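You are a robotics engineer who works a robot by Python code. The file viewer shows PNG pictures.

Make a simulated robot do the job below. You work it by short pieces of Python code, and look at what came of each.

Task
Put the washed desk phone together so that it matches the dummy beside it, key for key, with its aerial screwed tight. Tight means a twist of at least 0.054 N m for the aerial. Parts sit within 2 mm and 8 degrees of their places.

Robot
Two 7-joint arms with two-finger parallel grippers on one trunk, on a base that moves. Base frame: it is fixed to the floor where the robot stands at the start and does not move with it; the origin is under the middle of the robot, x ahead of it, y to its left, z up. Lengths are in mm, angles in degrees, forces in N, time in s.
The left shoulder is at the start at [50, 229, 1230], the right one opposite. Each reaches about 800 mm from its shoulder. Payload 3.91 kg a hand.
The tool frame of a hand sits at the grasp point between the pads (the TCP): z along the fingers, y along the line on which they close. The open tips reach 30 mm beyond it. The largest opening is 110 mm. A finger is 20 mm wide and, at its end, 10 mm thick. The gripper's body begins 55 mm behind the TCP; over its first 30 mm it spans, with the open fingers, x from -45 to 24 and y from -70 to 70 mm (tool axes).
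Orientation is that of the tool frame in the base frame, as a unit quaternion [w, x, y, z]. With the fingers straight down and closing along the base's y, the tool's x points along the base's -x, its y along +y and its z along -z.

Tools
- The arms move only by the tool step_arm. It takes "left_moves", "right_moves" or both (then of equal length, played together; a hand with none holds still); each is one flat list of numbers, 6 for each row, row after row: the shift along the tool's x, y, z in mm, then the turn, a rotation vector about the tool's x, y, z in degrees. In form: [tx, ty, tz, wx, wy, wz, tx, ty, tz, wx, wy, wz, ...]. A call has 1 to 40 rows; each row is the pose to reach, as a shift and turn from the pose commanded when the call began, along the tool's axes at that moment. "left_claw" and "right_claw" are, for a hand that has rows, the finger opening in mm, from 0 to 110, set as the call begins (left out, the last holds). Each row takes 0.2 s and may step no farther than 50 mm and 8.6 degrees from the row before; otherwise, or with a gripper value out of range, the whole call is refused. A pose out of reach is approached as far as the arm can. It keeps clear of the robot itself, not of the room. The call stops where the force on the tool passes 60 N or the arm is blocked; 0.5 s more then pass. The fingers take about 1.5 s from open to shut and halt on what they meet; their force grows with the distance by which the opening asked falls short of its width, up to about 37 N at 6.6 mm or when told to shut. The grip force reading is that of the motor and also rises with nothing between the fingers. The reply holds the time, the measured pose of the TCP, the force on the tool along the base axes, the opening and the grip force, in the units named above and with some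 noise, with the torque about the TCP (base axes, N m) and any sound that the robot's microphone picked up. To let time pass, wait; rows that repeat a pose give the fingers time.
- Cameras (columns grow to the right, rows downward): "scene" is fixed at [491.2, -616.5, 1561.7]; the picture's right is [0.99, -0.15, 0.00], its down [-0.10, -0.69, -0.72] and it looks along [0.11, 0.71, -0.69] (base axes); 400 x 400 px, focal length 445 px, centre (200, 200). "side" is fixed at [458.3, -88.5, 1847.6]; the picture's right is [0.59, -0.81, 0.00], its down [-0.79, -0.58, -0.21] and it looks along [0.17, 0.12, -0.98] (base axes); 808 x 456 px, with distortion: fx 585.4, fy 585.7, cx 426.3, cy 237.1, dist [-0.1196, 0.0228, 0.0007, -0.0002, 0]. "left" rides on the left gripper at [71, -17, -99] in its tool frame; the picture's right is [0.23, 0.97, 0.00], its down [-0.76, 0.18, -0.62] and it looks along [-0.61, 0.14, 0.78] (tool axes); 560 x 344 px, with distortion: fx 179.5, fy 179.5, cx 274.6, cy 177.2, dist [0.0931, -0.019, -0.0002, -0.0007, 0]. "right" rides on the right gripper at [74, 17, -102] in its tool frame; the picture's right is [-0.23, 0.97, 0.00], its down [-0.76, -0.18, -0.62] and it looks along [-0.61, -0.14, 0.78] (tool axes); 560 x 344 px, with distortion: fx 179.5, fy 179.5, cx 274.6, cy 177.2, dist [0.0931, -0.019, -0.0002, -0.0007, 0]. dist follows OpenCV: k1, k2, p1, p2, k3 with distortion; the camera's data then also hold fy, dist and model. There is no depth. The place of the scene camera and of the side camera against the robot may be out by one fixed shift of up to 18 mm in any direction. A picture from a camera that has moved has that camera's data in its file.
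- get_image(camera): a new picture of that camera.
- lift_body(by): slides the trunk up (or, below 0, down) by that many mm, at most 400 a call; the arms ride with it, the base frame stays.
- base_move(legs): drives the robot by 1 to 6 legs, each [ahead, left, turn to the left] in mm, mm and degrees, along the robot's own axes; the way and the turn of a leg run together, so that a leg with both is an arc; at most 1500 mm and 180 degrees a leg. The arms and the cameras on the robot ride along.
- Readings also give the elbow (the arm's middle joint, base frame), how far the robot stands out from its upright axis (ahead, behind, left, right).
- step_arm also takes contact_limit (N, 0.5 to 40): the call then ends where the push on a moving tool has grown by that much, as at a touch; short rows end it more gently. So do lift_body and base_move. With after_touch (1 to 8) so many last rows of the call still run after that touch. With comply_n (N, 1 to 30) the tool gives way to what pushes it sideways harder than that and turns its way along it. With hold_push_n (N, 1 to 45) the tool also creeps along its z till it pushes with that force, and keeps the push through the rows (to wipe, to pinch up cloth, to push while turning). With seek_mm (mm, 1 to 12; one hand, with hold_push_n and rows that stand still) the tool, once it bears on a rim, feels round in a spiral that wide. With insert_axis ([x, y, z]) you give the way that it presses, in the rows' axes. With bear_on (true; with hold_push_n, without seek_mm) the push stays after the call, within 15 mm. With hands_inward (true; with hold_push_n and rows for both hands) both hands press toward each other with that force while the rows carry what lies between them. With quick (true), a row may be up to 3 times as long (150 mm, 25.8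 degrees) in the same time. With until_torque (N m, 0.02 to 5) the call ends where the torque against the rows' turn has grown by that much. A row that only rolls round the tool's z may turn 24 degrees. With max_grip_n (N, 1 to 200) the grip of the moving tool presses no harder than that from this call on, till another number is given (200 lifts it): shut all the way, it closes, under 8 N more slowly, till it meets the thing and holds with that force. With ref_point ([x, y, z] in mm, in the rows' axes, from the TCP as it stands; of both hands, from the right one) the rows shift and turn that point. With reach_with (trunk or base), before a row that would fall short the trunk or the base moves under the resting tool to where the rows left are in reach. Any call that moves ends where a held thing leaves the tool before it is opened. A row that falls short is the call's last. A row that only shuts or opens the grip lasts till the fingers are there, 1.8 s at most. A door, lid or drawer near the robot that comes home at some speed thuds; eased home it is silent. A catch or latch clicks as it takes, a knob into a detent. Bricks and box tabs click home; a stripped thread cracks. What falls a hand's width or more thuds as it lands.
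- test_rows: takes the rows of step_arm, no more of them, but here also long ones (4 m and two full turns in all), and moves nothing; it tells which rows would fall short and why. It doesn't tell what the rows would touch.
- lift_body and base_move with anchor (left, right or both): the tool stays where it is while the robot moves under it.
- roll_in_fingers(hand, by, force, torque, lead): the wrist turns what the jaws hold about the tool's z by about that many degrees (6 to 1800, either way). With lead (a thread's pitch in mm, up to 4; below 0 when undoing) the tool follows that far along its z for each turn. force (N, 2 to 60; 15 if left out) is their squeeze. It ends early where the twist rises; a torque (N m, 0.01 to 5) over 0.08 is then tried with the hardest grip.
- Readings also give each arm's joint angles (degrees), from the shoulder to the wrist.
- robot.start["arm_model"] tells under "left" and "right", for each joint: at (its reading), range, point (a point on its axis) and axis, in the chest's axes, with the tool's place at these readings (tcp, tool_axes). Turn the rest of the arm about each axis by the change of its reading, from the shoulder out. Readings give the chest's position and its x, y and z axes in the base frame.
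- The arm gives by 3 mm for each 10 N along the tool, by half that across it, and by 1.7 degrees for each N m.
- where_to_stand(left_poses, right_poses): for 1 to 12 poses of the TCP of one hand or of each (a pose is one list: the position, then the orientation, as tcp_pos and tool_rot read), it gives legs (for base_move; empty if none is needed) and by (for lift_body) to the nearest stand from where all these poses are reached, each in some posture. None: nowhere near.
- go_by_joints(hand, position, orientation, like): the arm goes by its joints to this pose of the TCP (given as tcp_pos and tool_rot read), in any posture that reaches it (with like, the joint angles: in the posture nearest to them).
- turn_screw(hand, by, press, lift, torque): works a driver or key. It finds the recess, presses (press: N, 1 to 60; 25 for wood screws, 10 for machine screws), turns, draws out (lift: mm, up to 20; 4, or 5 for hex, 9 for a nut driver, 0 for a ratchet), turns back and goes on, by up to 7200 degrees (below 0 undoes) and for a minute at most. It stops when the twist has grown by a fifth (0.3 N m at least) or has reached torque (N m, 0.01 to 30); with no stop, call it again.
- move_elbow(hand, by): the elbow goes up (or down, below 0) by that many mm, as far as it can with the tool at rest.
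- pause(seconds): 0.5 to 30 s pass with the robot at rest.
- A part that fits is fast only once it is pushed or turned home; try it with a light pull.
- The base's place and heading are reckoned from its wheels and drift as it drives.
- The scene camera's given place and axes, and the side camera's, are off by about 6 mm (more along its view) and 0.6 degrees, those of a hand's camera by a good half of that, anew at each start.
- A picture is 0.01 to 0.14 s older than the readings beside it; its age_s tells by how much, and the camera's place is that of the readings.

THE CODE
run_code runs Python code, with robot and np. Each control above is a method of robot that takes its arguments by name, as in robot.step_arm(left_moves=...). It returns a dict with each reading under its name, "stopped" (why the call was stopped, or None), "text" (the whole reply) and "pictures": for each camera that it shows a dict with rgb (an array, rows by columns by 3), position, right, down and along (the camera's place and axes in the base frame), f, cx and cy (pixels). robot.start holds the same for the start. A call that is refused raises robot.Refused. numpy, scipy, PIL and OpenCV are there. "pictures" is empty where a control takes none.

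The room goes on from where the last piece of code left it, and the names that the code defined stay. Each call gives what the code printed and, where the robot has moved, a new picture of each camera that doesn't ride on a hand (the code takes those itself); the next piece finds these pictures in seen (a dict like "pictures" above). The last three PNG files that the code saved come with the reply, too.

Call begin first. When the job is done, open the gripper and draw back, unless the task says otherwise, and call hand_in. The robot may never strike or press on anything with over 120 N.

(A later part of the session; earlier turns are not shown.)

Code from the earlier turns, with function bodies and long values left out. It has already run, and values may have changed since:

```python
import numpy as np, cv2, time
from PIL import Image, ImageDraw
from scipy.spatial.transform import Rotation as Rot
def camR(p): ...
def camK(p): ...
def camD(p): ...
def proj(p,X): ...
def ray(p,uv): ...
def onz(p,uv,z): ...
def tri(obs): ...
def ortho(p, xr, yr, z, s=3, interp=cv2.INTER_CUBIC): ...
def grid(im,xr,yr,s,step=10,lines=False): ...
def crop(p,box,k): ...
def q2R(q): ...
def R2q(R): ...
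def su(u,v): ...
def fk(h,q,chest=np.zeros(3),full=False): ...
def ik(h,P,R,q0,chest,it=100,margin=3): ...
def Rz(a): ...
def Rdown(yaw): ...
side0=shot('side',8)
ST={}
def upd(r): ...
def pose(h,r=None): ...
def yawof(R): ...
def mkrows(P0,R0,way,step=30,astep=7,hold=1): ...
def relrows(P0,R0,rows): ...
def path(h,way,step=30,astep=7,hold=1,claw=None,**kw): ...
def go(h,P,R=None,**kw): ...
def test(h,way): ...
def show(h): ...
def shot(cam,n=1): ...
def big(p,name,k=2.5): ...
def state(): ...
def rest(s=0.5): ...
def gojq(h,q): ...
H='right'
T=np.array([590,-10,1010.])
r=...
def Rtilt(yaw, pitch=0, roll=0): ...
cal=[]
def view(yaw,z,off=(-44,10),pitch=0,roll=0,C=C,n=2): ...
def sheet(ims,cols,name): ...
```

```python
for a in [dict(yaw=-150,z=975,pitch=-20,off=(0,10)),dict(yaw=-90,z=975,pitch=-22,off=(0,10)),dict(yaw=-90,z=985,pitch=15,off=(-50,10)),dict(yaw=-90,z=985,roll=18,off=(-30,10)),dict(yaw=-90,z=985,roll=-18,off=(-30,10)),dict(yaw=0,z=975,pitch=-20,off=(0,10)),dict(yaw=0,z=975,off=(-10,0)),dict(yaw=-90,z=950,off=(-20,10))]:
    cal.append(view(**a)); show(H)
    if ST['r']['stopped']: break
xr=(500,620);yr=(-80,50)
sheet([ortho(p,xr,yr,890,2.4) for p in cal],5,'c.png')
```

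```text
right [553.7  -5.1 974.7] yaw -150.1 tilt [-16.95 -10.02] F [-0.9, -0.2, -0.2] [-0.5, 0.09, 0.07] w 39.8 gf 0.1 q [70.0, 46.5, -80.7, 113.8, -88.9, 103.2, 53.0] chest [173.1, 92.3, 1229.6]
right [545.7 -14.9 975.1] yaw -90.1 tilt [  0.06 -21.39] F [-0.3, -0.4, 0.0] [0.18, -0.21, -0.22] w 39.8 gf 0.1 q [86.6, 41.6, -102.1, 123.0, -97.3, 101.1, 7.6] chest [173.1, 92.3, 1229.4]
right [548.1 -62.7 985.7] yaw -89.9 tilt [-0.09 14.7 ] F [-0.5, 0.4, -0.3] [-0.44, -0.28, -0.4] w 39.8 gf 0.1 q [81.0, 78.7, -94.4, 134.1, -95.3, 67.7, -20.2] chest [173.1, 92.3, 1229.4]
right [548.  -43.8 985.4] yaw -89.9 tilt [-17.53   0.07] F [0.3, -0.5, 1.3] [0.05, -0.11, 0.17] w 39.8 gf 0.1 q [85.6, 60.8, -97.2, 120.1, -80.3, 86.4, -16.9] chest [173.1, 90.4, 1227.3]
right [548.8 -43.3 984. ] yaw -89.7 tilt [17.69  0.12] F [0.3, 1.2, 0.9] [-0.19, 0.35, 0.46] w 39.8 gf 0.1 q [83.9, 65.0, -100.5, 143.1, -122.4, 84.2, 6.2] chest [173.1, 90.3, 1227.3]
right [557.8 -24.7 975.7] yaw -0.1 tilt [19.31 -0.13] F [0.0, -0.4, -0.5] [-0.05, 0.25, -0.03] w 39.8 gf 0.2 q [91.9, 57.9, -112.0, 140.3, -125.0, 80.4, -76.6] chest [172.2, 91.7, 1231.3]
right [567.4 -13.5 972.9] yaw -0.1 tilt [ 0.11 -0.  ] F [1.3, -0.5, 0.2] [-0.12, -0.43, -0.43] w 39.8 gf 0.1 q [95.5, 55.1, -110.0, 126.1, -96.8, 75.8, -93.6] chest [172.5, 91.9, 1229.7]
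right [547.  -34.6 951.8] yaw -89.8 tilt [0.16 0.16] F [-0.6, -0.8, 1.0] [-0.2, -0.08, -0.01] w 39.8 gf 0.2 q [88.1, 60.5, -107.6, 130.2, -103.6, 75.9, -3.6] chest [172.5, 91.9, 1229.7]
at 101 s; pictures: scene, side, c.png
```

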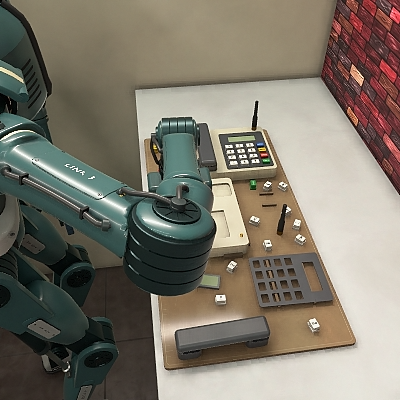

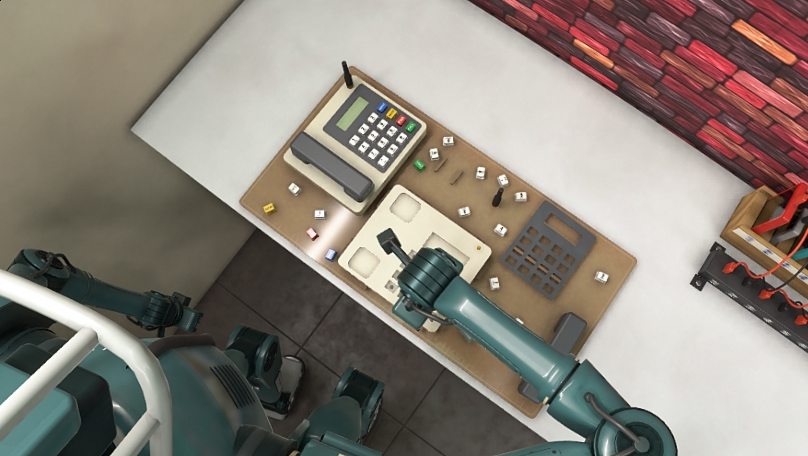

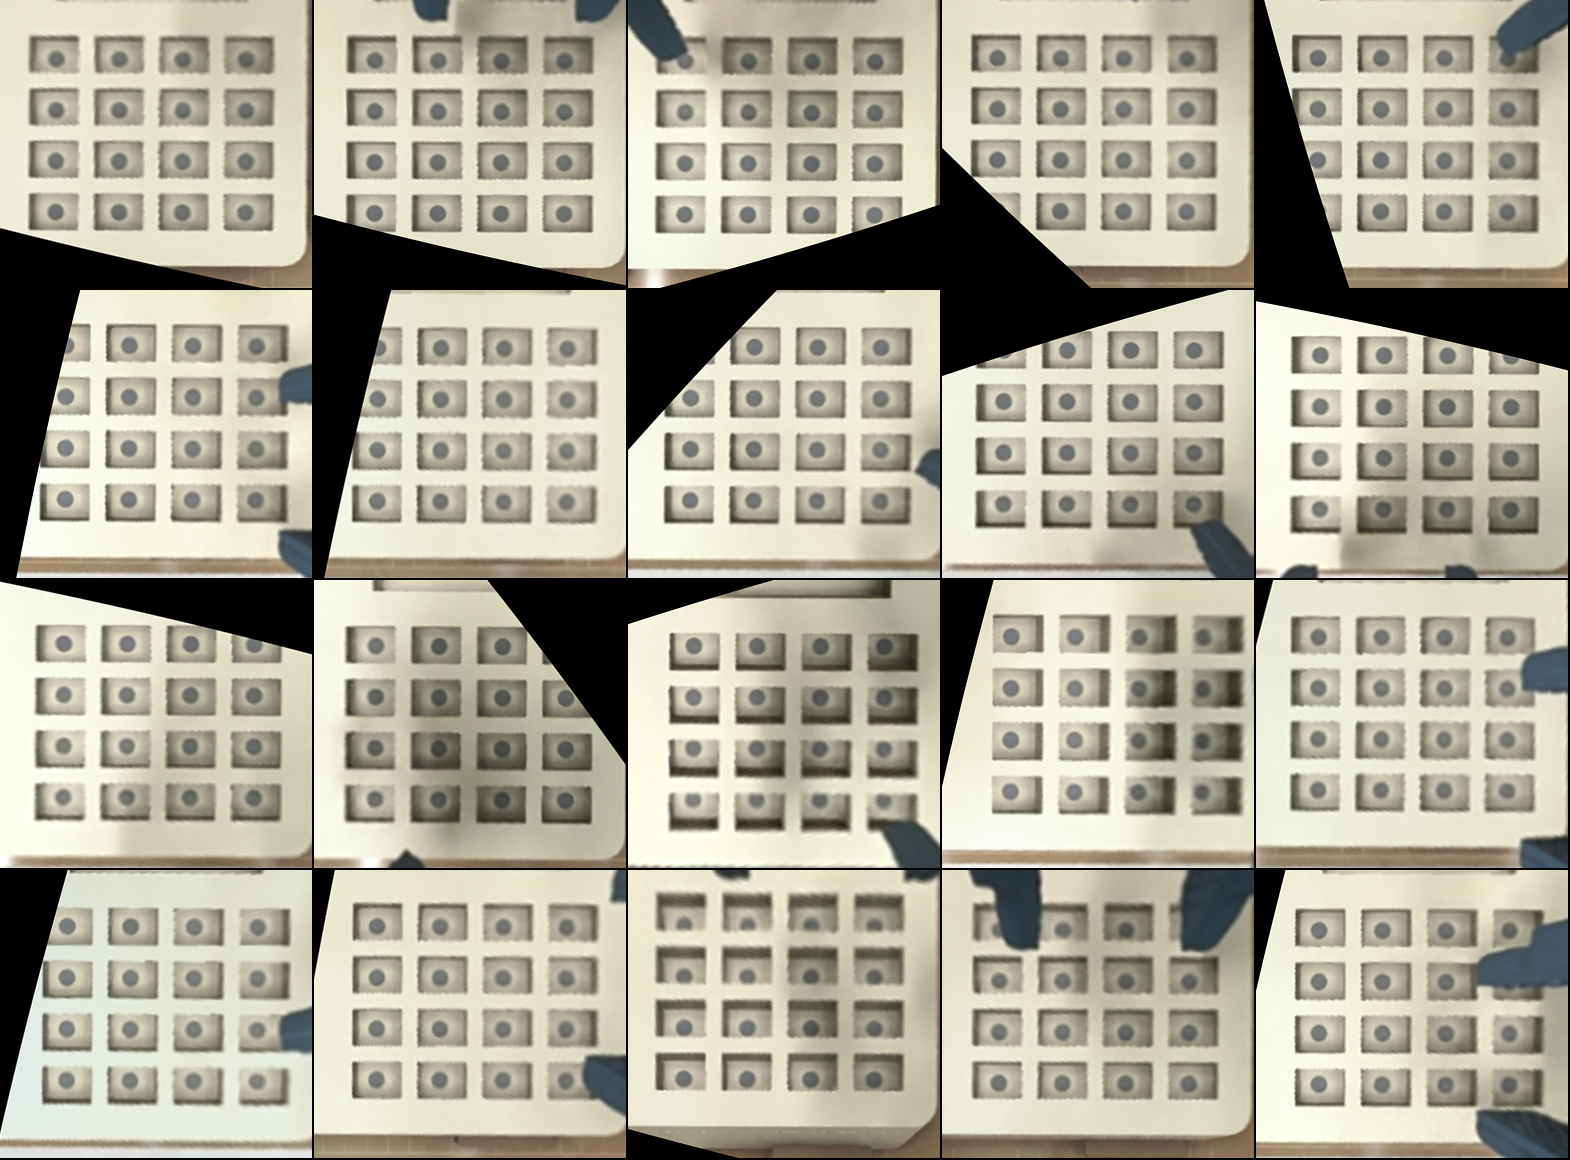

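```python
from scipy.optimize import least_squares
from scipy.ndimage import map_coordinates, gaussian_filter
def samp(p,X,img=None):
    uv=proj(p,X); g=p['f32'].mean(2) if img is None else img
    v=map_coordinates(g,[uv[...,1],uv[...,0]],order=3,mode='constant',cval=np.nan,prefilter=True)
    return v
def dotfind(p,c,z,sr=5.0,rad=3.0):
    s=6; xr=(c[0]-sr-6,c[0]+sr+6); yr=(c[1]-sr-6,c[1]+sr+6)
    q=dict(p); q['rgb']=p['f32']; im=ortho(q,xr,yr,z,s)
    g=np.log(np.maximum(im.mean(2),1)); 
    k=np.hypot(*np.mgrid[-27:28,-27:28])/s
    ker=np.exp(-((k-rad-.8)/.5)**2); ker/=ker.sum(); k2=np.exp(-((k-rad+.8)/.5)**2); k2/=k2.sum()
    f=cv2.filter2D(g,-1,ker-k2); m=36; f[:m]=-9;f[-m:]=-9;f[:,:m]=-9;f[:,-m:]=-9
    i,j=np.unravel_index(f.argmax(),f.shape)
    cy,cx=float(i),float(j); th=np.linspace(0,2*np.pi,32,endpoint=False); rr=np.linspace(1.6,4.4,29)*s
    for it in range(2):
        v=map_coordinates(g,[cy+np.outer(np.sin(th),rr),cx+np.outer(np.cos(th),rr)],order=1)
        v=np.exp(v); d=np.maximum(np.gradient(v,axis=1),0)**2; 
        if (d.sum(1)<1e-6).any(): return None
        e=(d*rr).sum(1)/d.sum(1)
        A=np.c_[np.ones(32),np.sin(th),np.cos(th)]; co=np.linalg.lstsq(A,e,rcond=None)[0]; res=e-A@co
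        cy+=co[1];cx+=co[2]
    con=(v[:,-1]-v[:,0]); 
    if con.min()<12 or res.std()/s>0.13 or v.min()<35 or abs(co[0]/s-rad)>0.4: return None
    X=np.array([xr[1]-(cy+.5)/s,yr[1]-(cx+.5)/s,z]); uv=proj(p,X)
    if not(8<uv[0]<552 and 8<uv[1]<336): return None
    return uv,co[0]/s,X
# grid index: row i (0 = nearest to display, far), col j (0 = left)
obs=[]
for k,p in enumerate(cal):
    for i in range(4):
        for j in range(4):
            o=dotfind(p,(594.5-21.4*i,25-26.3*j),890)
            if o: obs.append((k,i,j,o[0],o[1]))
print(len(obs),np.mean([o[4] for o in obs]),np.bincount([o[0] for o in obs]))
def corr(p,d):
    q=dict(p); R=camR(p); q['position']=p['position']+R.T@d[:3]; R2=Rot.from_rotvec(np.radians(d[3:6])).as_matrix()@R
    q['right'],q['down'],q['along']=R2
    if len(d)>6: q['f']=p['f']*(1+d[6]); q['fy']=p['fy']*(1+d[6]); q['cx']=p['cx']+d[7]; q['cy']=p['cy']+d[8]
    return q
def gpt(g,i,j): return np.array(g[:3])+Rz(g[3])@np.array([-(i-1.5)*g[4],-(j-1.5)*g[5],0])
def resid(x):
    cs=[corr(p,x[6:]) for p in cal]
    return np.concatenate([proj(cs[k],gpt(x[:6],i,j))-uv for k,i,j,uv,_ in obs])
for ex in (0,3):
    sol=least_squares(resid,[562,-14,890,0,21.4,26.3]+[0]*(6+ex),loss='soft_l1',f_scale=.3); print(sol.x.round(3).tolist(),sol.fun.std())
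    e=sol.fun.reshape(-1,2); ks=np.array([o[0] for o in obs])
    if ex==0:
        sol0=sol
        for k in range(len(cal)): print(k,e[ks==k].mean(0),e[ks==k].std(0))
```

```text
125 3.36056184121953 [11  5  6  7  4  0  9  4  4  4  7  5  3  8 15  4 10  3 11  5]
[562.099, -14.719, 893.141, 0.469, 21.069, 26.132, 1.01, 1.468, -0.979, -0.275, 0.383, 1.007] 0.5841059150510635
0 [ 0.09 -0.06] [0.07 0.08]
1 [1.65 0.06] [0.15 0.13]
2 [ 0.29 -0.11] [0.05 0.1 ]
3 [-1.09  1.09] [0.15 0.13]
4 [ 0.11 -0.41] [0.05 0.12]
code22:51: RuntimeWarning: Mean of empty slice.
  for k in range(len(cal)): print(k,e[ks==k].mean(0),e[ks==k].std(0))
numpy/_core/_methods.py:136: RuntimeWarning: invalid value encountered in divide
  ret = um.true_divide(
numpy/_core/_methods.py:222: RuntimeWarning: Degrees of freedom <= 0 for slice
  ret = _var(a, axis=axis, dtype=dtype, out=out, ddof=ddof,
numpy/_core/_methods.py:180: RuntimeWarning: invalid value encountered in divide
  arrmean = um.true_divide(arrmean, div, out=arrmean,
numpy/_core/_methods.py:211: RuntimeWarning: invalid value encountered in divide
  ret = um.true_divide(
5 [nan nan] [nan nan]
6 [ 0.38 -0.11] [0.05 0.06]
7 [-0.65  1.48] [0.15 0.19]
8 [0.7  1.08] [0.14 0.19]
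9 [-0.62 -0.8 ] [0.13 0.08]
10 [0.56 0.18] [0.1 0.1]
11 [-0.14 -0.19] [0.09 0.06]
12 [ 0.47 -0.09] [0.22 0.14]
13 [-0.28 -0.79] [0.15 0.17]
14 [-0.41  0.01] [0.04 0.11]
15 [-1.14 -1.16] [0.22 0.11]
16 [0.2  0.04] [0.07 0.1 ]
17 [-0.37  0.05] [0.04 0.07]
18 [-0.11  0.52] [0.1  0.09]
19 [ 0.62 -0.07] [0.09 0.16]
[562.089, -14.724, 893.19, 0.455, 21.072, 26.143, 1.175, 0.578, 0.696, -0.551, 0.332, 0.971, -0.005, 0.42, -1.676] 0.5833529542641687
at 101 s; pictures: none, as the robot has not moved
```

```python
obs=[]
for k,p in enumerate(cal):
    for i in range(4):
        for j in range(4):
            o=dotfind(p,(594.5-21.4*i,25-26.3*j),890,rad=3.35)
            if o: obs.append((k,i,j,o[0],o[1]))
print(len(obs),np.mean([o[4] for o in obs]),np.bincount([o[0] for o in obs]))
sol=least_squares(resid,[562,-14,890,0,21.4,26.3]+[0]*6,loss='soft_l1',f_scale=.6); print(sol.x.round(3).tolist(),sol.fun.std())
DC=sol.x[6:].copy(); G=sol.x[:6].copy()
r=go(H,[560,-100,1000],-90,claw=40)
K=np.array([592,-168,875.])
kv=[]
for a in [dict(yaw=-90,z=945,off=(-74,17)),dict(yaw=0,z=945,off=(-30,17)),dict(yaw=0,z=960,off=(-74,17))]:
    kv.append(view(C=K,n=4,**a)); show(H)
def zoom(p,X,hw=22,k=10):
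    u,v=np.round(proj(p,X)).astype(int); return crop(p,(u-hw,v-hw,u+hw,v+hw),k)
sheet([zoom(corr(p,DC),K,26) for p in kv]+[zoom(corr(p,DC),[625,-100,875],26) for p in kv],3,'c.png')
big(kv[1],'r.png')
```

```text
288 3.4025047558369 [16 16 14 15 13 12 15 15 15 15 15 14 12 16 16 14 16 10 14 15]
[562.14, -14.765, 893.319, 0.884, 21.067, 26.056, 0.4, 0.91, -1.036, -0.117, 0.038, 1.334] 0.836716509025156
right [ 577.  -243.8  944. ] yaw -90.0 tilt [-0.08 -0.08] F [-0.5, -0.8, -0.3] [-0.47, -0.1, -0.13] w 39.8 gf 0.1 q [86.2, 95.5, -105.6, 120.9, -100.0, 73.3, -48.1] chest [172.5, 91.8, 1229.7]
right [ 621.5 -184.3  946.1] yaw 0.1 tilt [ 0.11 -0.11] F [0.1, -0.8, 0.4] [-0.27, 0.44, -0.13] w 39.8 gf 0.0 q [87.8, 81.4, -105.7, 115.5, -98.3, 74.1, -129.7] chest [172.5, 91.9, 1230.0]
right [ 665.  -184.8  960.1] yaw 0.1 tilt [ 0.11 -0.11] F [0.8, 0.2, 0.4] [-0.34, -0.31, -0.2] w 39.8 gf 0.1 q [91.6, 75.9, -106.4, 106.0, -93.9, 75.6, -134.5] chest [172.5, 91.8, 1229.8]
at 110 s; pictures: scene, side, c.png, r.png
```

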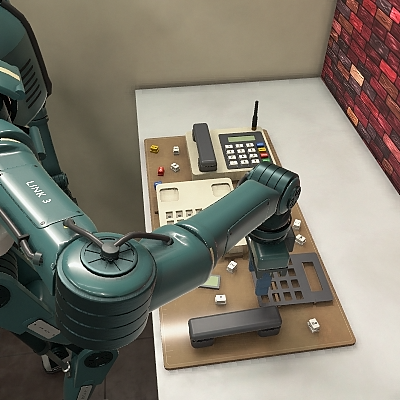

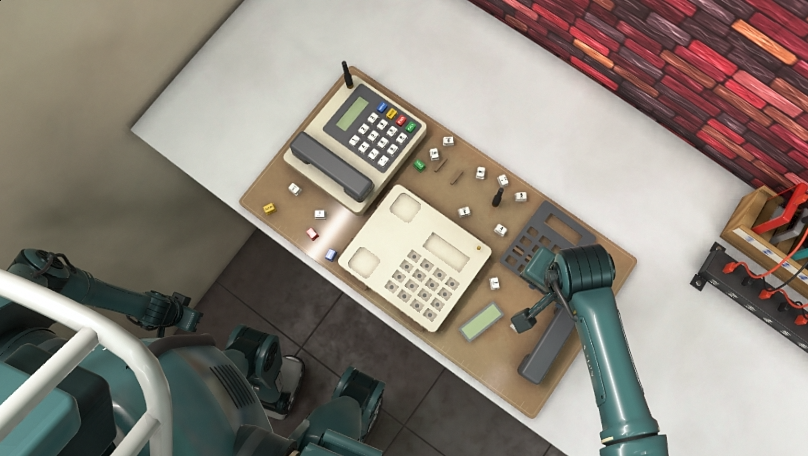

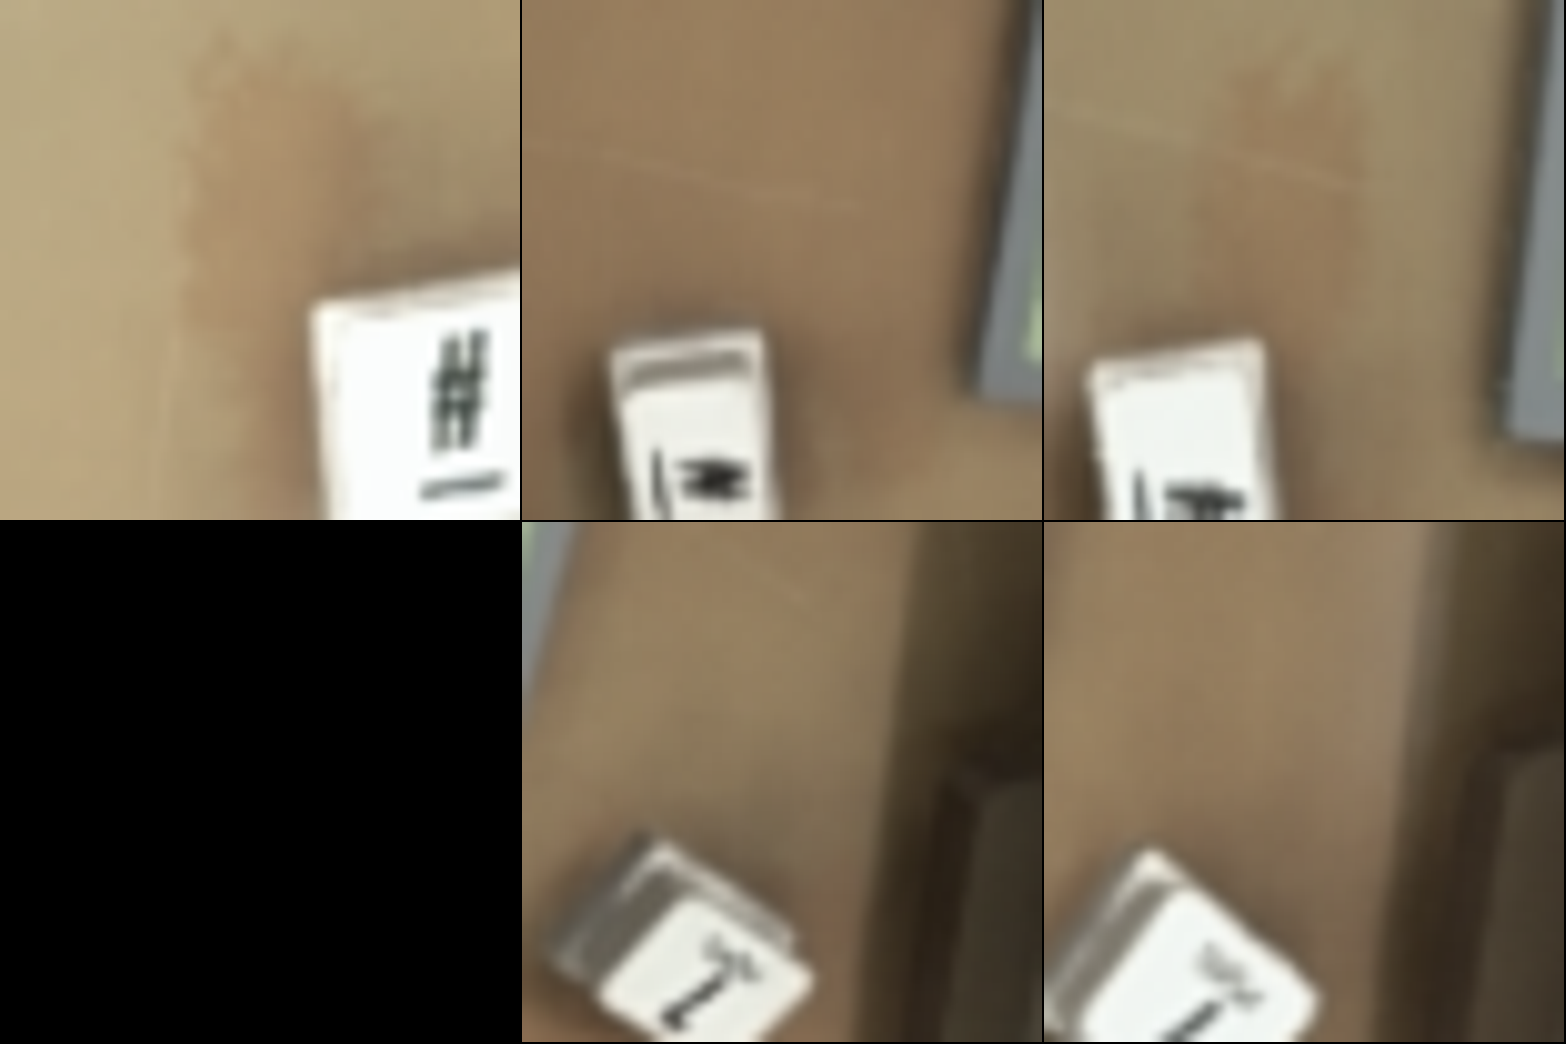

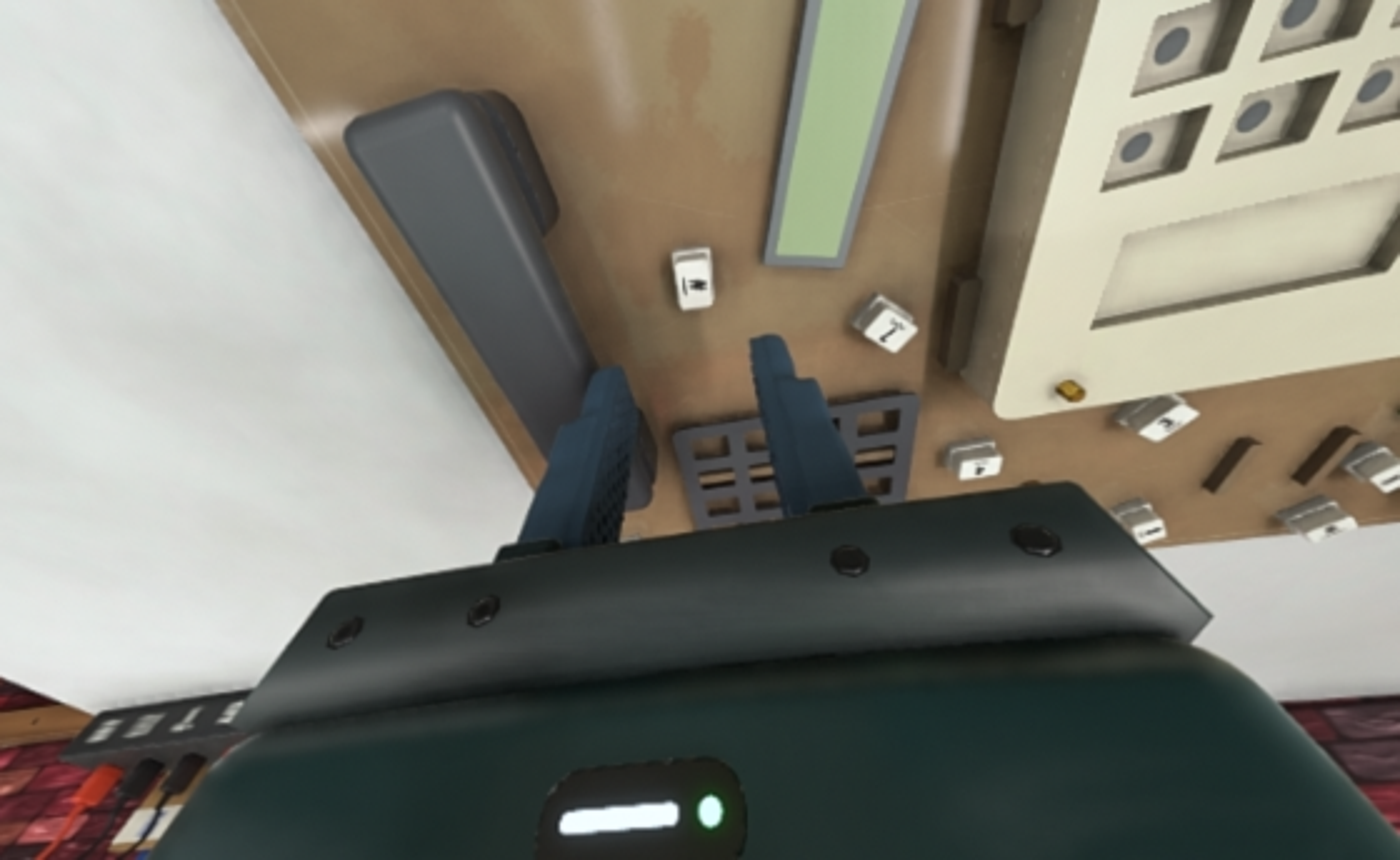

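```python
P,R=pose(H); r=go(H,P+[0,0,90],R); r=go(H,[480,-330,1100],-45); show(H)
side1=shot('side',6); scene1=shot('scene',6)
xr=(460,840);yr=(-310,360)
a=ortho(side0,xr,yr,875,2.2); b=ortho(side1,xr,yr,875,2.2)
grid(b,xr,yr,2.2,20).save('o.png')
Image.fromarray(np.clip(np.abs(a.astype(int)-b)*3,0,255).astype(np.uint8)).resize((737,418)).save('d.png')
sheet([zoom(corr(p,DC),[600,-162,885],30) for p in kv]+[zoom(corr(p,DC),[632,-100,885],30) for p in kv[1:]],3,'c.png')
print([np.round(proj(corr(p,DC),[600,-162,885]))-30 for p in kv],[np.round(proj(corr(p,DC),[632,-100,885]))-30 for p in kv[1:]])
```

```text
right [ 479.9 -331.3 1099.3] yaw -45.0 tilt [-0.06  0.15] F [-0.3, -0.4, -0.1] None w 39.8 gf 0.2 q [93.8, 123.5, -78.9, 128.7, -82.5, 102.5, -114.1] chest [172.6, 91.9, 1230.0]
[array([254., -21.]), array([265.,  73.]), array([258.,   8.])] [array([337.,  93.]), array([339.,  36.])]
at 114 s; pictures: scene, side, o.png, d.png, c.png
```

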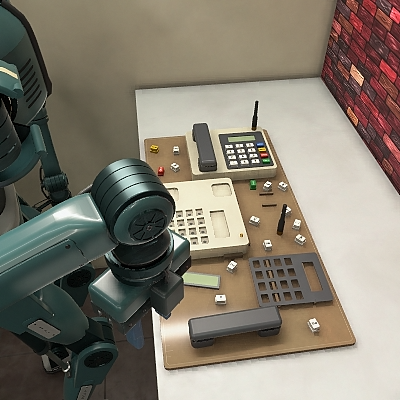

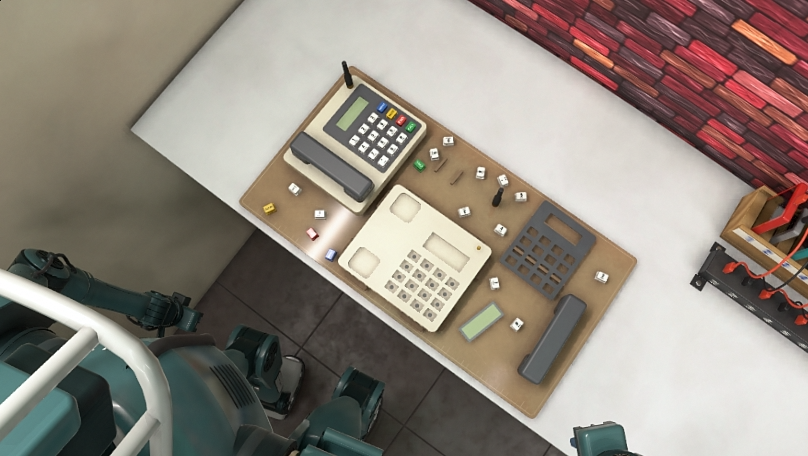

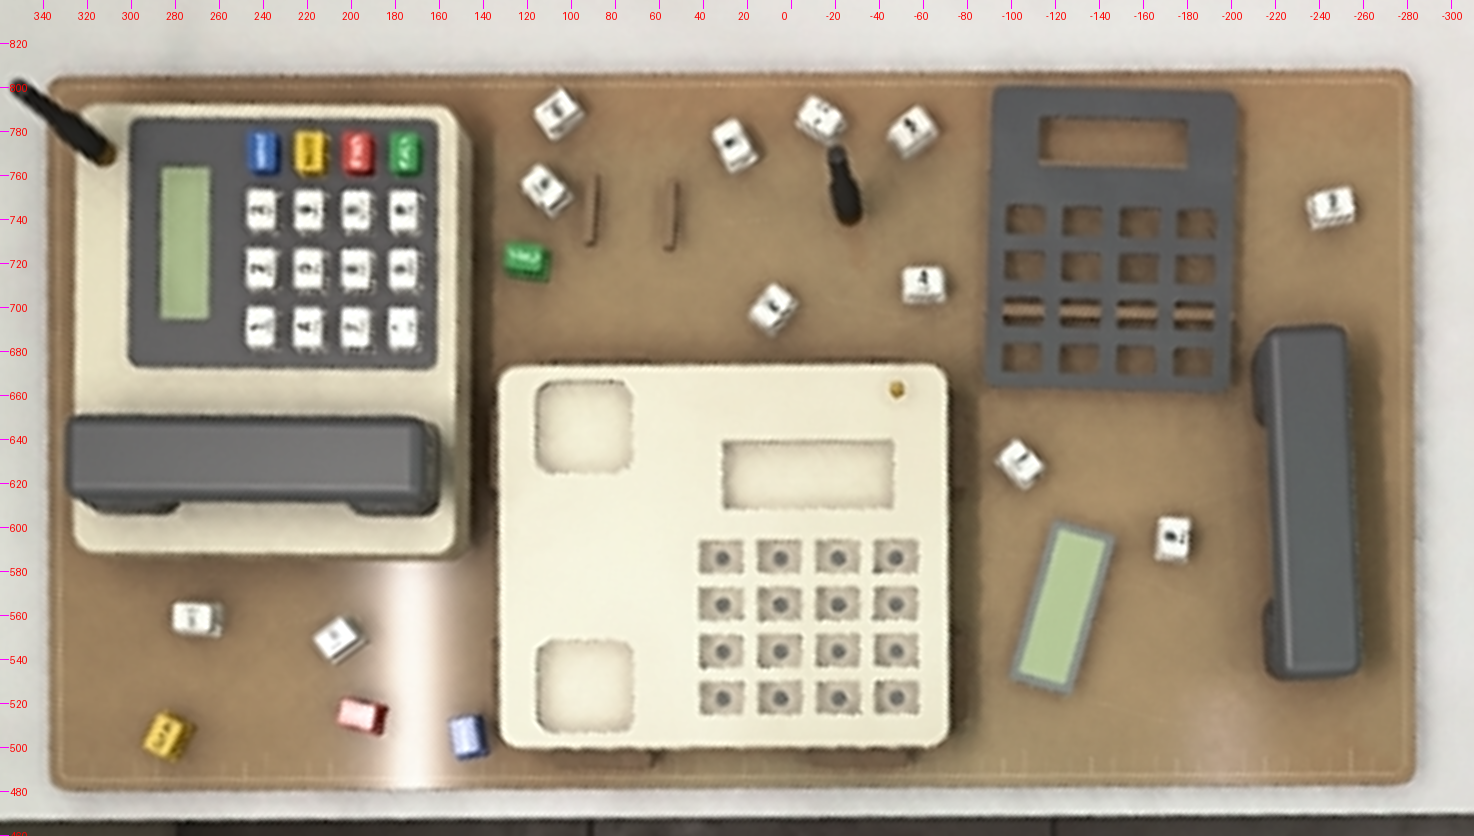

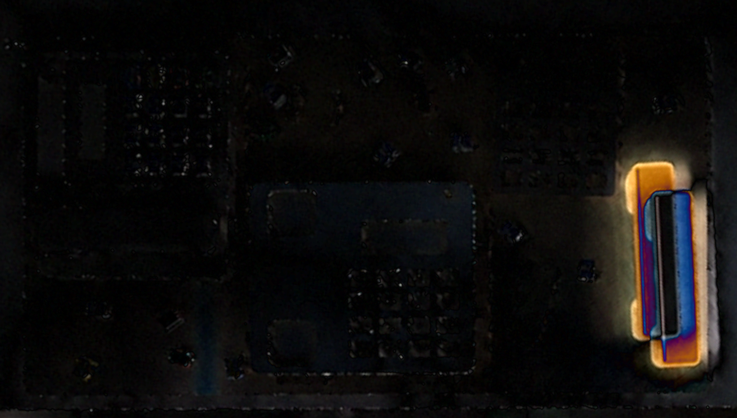

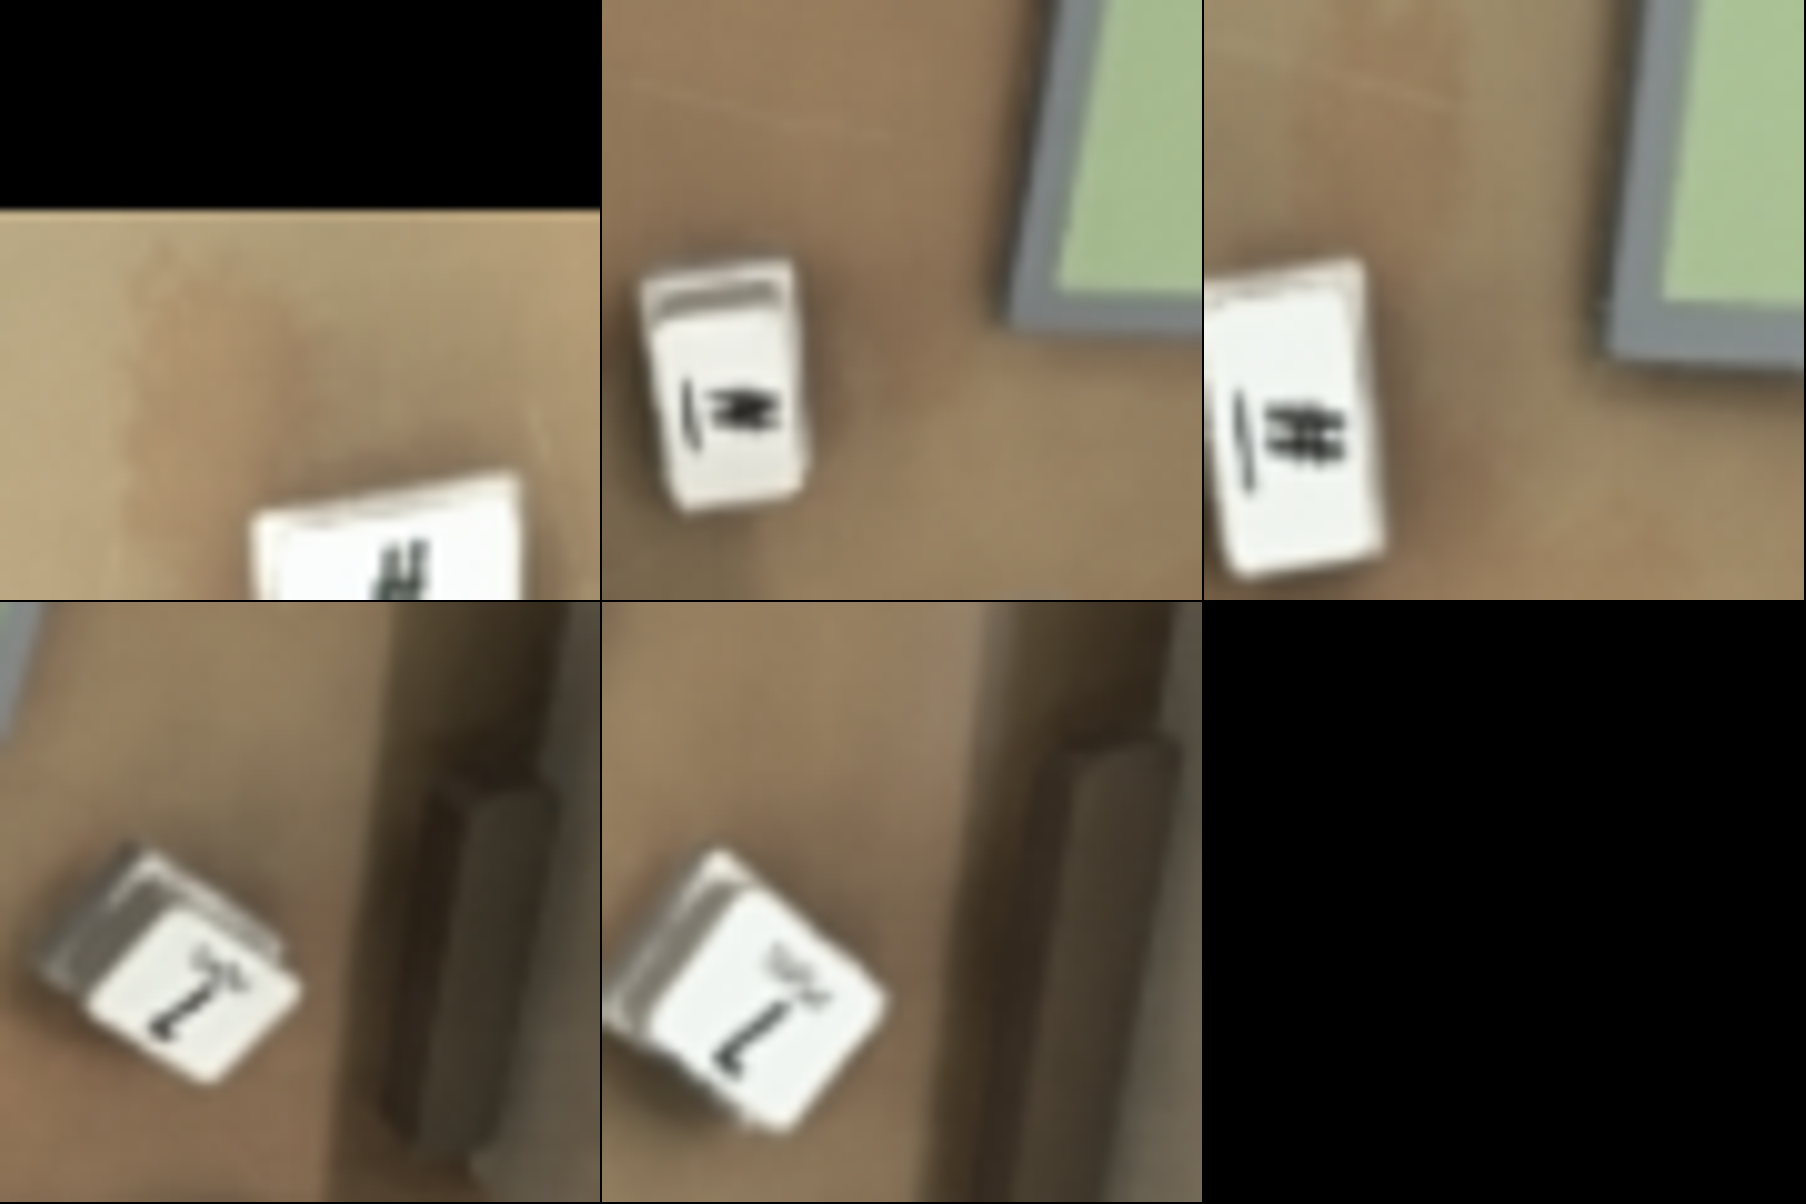

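```python
# nominal camera in tool frame, from many readings
Ps=[];Rs=[]
for p in cal+kv:
    Ps.append(p['R'].T@(p['position']-p['tcp'])); Rs.append(camR(p)@p['R'])
CP=np.mean(Ps,0); CR=Rot.from_matrix(np.array(Rs)).mean().as_matrix(); print(CP,np.std(Ps,0),CR)
def toolcam(p,d=None):
    q=dict(p); q['position']=CP.copy(); q['right'],q['down'],q['along']=CR
    return corr(q,DC if d is None else d)
fv={}
for w in (110,60,30,12,0):
    P,R=pose(H); r=go(H,[600,-330,1020],-45,claw=w,hold=8); rest(); fv[w]=shot(H,4); print(w,ST['r']['right_gripper_width'])
sheet([crop(fv[w],(180,110,380,210),4.5) for w in (110,60,30,12,0)],2,'c.png')
```

```text
[  73.24   17.79 -101.35] [0.85 1.09 0.8 ] [[-0.23  0.97 -0.  ]
 [-0.76 -0.18 -0.62]
 [-0.61 -0.14  0.78]]
110 109.9
60 59.8
30 30.1
12 12.0
0 0.4
at 127 s; pictures: scene, side, c.png
```

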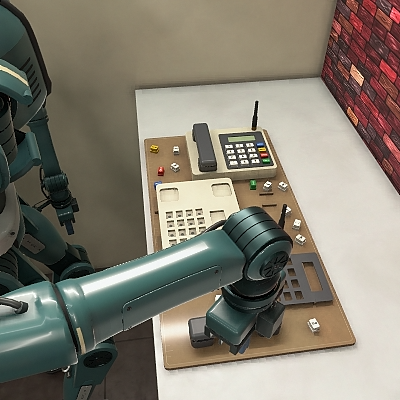

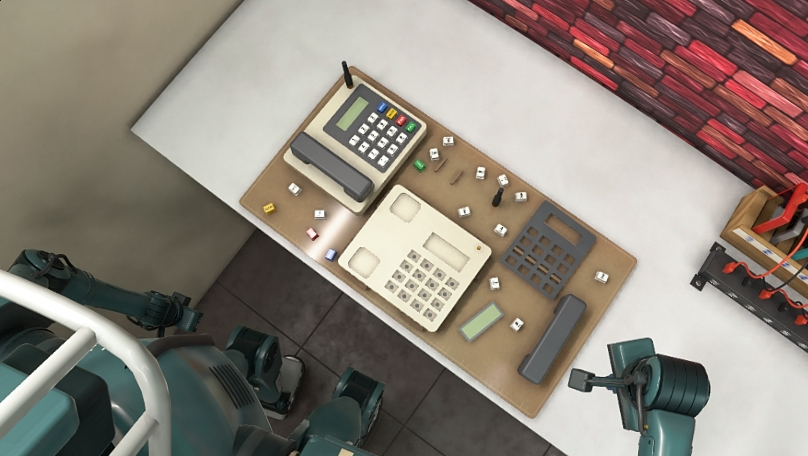

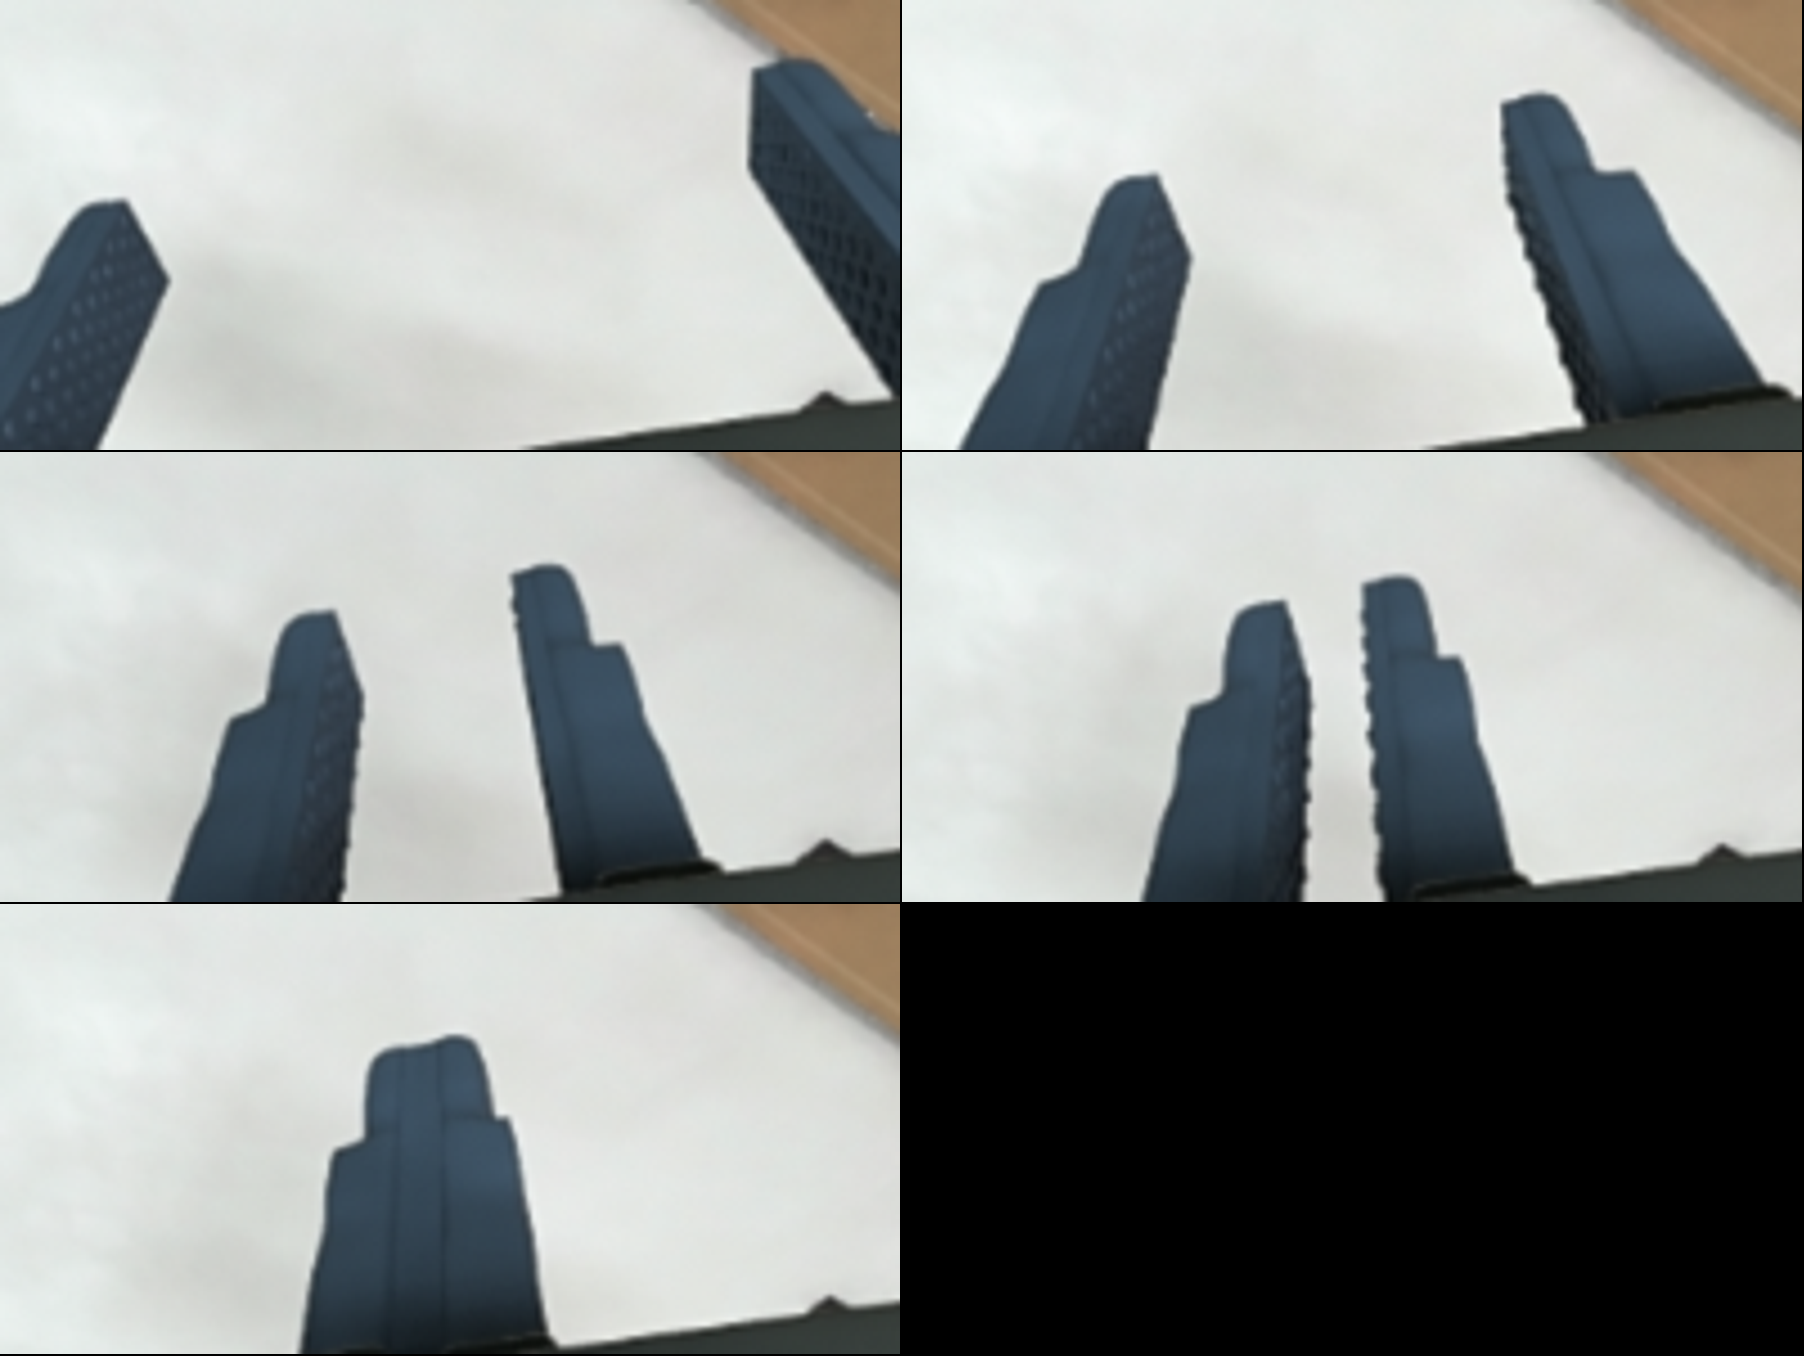

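```python
def fromtcp(p,d,CP=CP,CR=CR):
    q=dict(p); q['position']=p['tcp']+p['R']@CP; q['right'],q['down'],q['along']=CR@p['R'].T
    return corr(q,d)
def resid2(x):
    cs=[fromtcp(p,x[6:]) for p in cal]
    return np.concatenate([proj(cs[k],gpt(x[:6],i,j))-uv for k,i,j,uv,_ in obs])
sol2=least_squares(resid2,[562,-14,890,0,21.4,26.3]+[0]*6,loss='soft_l1',f_scale=.6); print(sol2.x.round(3).tolist(),sol2.fun.std())
e=sol2.fun.reshape(-1,2); e1=sol.fun.reshape(-1,2); ks=np.array([o[0] for o in obs])
for k in range(len(cal)):
    p=cal[k]; print(k,e[ks==k].mean(0),e1[ks==k].mean(0),'dpos',p['position']-(p['tcp']+p['R']@CP),'drot',np.degrees(Rot.from_matrix(camR(p).T@(CR@p['R'].T)).as_rotvec()))
for w in fv: print(fv[w]['position'],fv[w]['tcp'],fv[w]['right'])
for i in range(3): print(shot(H)['position'])
```

```text
[561.559, -14.269, 892.177, 1.034, 21.091, 26.155, -0.301, -0.053, -0.797, -0.023, -0.158, 1.398] 0.7460195185826214
0 [0.09 0.48] [ 0.09 -0.06] dpos [ 0.67 -0.74  0.81] drot [ 0.01 -0.    0.02]
1 [-0.86 -0.2 ] [1.89 0.15] dpos [-0.53 -2.74  0.11] drot [-0.03 -0.03  0.06]
2 [ 0.3  -0.01] [0.3  0.02] dpos [ 0.45 -1.04  1.15] drot [ 0.06  0.08 -0.  ]
3 [-0.99 -0.37] [-1.07  1.34] dpos [-0.39  0.31 -0.82] drot [ 0.01  0.04 -0.1 ]
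4 [ 0.83 -1.94] [ 0.34 -0.35] dpos [ 0.49  0.84 -0.55] drot [-0.04  0.08  0.07]
5 [-0.63 -0.33] [-1.5  -1.29] dpos [ 1.66 -1.09  0.08] drot [ 0.03  0.22 -0.03]
6 [0.01 0.38] [ 0.5  -0.12] dpos [-0.01 -0.66 -0.73] drot [ 0.01  0.03 -0.01]
7 [1.02 0.78] [-0.46  1.98] dpos [ 1.55 -0.41  0.33] drot [ 0.05 -0.16  0.02]
8 [0.72 0.65] [1.11 1.55] dpos [1.83 0.61 0.05] drot [-0.07  0.2   0.1 ]
9 [-0.72  0.12] [-0.47 -0.88] dpos [0.39 0.2  0.43] drot [-0.04  0.    0.07]
10 [-0.48 -0.71] [0.72 0.16] dpos [1.67 0.93 0.92] drot [-0.09 -0.05  0.09]
11 [0.12 0.54] [-0.05 -0.23] dpos [ 0.81 -0.02  0.22] drot [-0.08  0.11 -0.08]
12 [-1.3   0.75] [ 0.46 -0.02] dpos [-1.01  0.34 -1.28] drot [0.05 0.07 0.03]
13 [ 0.81 -1.16] [-0.53 -0.84] dpos [ 1.51 -0.36  1.29] drot [ 0.13 -0.05  0.01]
14 [ 0.37 -0.39] [-0.42  0.04] dpos [ 1.34 -0.22 -1.12] drot [ 0.13  0.   -0.05]
15 [-0.18  0.11] [-1.42 -0.94] dpos [ 1.04 -1.05  0.14] drot [-0.05 -0.08 -0.04]
16 [ 0.44 -0.2 ] [ 0.15 -0.16] dpos [ 1.39 -0.2  -0.84] drot [-0.08  0.04 -0.11]
17 [-0.6  -1.07] [-0.58  0.35] dpos [ 0.27 -0.24 -0.9 ] drot [-0.03  0.06 -0.08]
18 [-0.95  1.02] [-0.36  0.64] dpos [ 0.41 -0.53  1.  ] drot [-0.18  0.02 -0.04]
19 [1.27 0.07] [0.68 0.18] dpos [ 0.91 -0.2  -1.2 ] drot [-0.12  0.02  0.1 ]
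[ 562.3 -266.2 1121.8] [ 601.3 -330.3 1021.4] [ 0.85  0.53 -0.  ]
[ 560.2 -266.3 1121.3] [ 599.1 -328.1 1020.1] [ 0.85  0.53 -0.  ]
[ 560.7 -266.5 1120.7] [ 600.6 -331.  1019.9] [0.85 0.53 0.  ]
[ 559.1 -266.6 1121.4] [ 598.5 -329.4 1020.3] [0.85 0.53 0.  ]
[ 561.4 -264.6 1121.8] [ 599.7 -330.6 1020.9] [ 0.85  0.53 -0.01]
[ 561.4 -264.6 1121.8]
[ 561.4 -264.6 1121.8]
[ 561.4 -264.6 1121.8]
at 127 s; pictures: none, as the robot has not moved
```

```python
def fz(u,v): return np.array([180+(u+.5)/4.5-.5,110+(v+.5)/4.5-.5])
FO=[(109.9,1,-1,fz(127,201)),(109.9,-1,-1,fz(169,280)),(109.9,1,1,fz(753,69)),(109.9,-1,1,fz(750,167)),
(59.8,1,-1,fz(255,175)),(59.8,-1,-1,fz(290,259)),(59.8,1,1,fz(599,103)),
(30.1,1,-1,fz(334,158)),(30.1,-1,-1,fz(364,243)),(30.1,1,1,fz(511,123)),
(12,1,-1,fz(383,148)),(12,-1,-1,fz(408,233)),(12,1,1,fz(460,131))]
for d in (DC,sol2.x[6:]):
    tc=toolcam(fv[0],d)
    f=lambda x: np.concatenate([proj(tc,[x[0]+sx*x[3],x[1]+sy*(w/2+x[4]),x[2]])-uv for w,sx,sy,uv in FO])
    s=least_squares(f,[0,0,30,10,0]); print(s.x,s.fun.std(),s.fun.round(1))
# touch the mat at a free spot
r=go(H,[540,-190,1020],0,claw=10)
r=go(H,[520,-160,940],0); show(H)
p=shot(H,2); big(p,'r.png',2)
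```

```text
[-0.41  1.47 27.13  9.42  0.91] 0.6445031018677642 [-0.4 -1.5 -0.3 -1.   0.4  1.3  0.   1.7  0.1 -0.9 -0.3 -0.9 -0.   0.7  0.2 -0.3 -0.4 -0.1  0.2 -0.   0.2 -0.1 -0.   0.4  0.1  0.4]
[ 0.02  1.37 27.8   9.44  0.9 ] 0.7047070919818909 [-0.4 -1.6 -0.4 -1.1  0.4  1.4 -0.   1.8  0.2 -0.9 -0.3 -0.9  0.   0.7  0.2 -0.4 -0.4 -0.1  0.3  0.   0.3 -0.2 -0.   0.4  0.2  0.4]
right [ 518.6 -160.6  941.9] yaw 0.0 tilt [-0.11  0.23] F [-0.7, -0.5, 0.7] None w 9.9 gf 0.1 q [68.7, 90.4, -92.2, 137.1, -107.4, 73.9, -115.7] chest [172.9, 91.6, 1225.9]
at 130 s; pictures: scene, side, r.png
```

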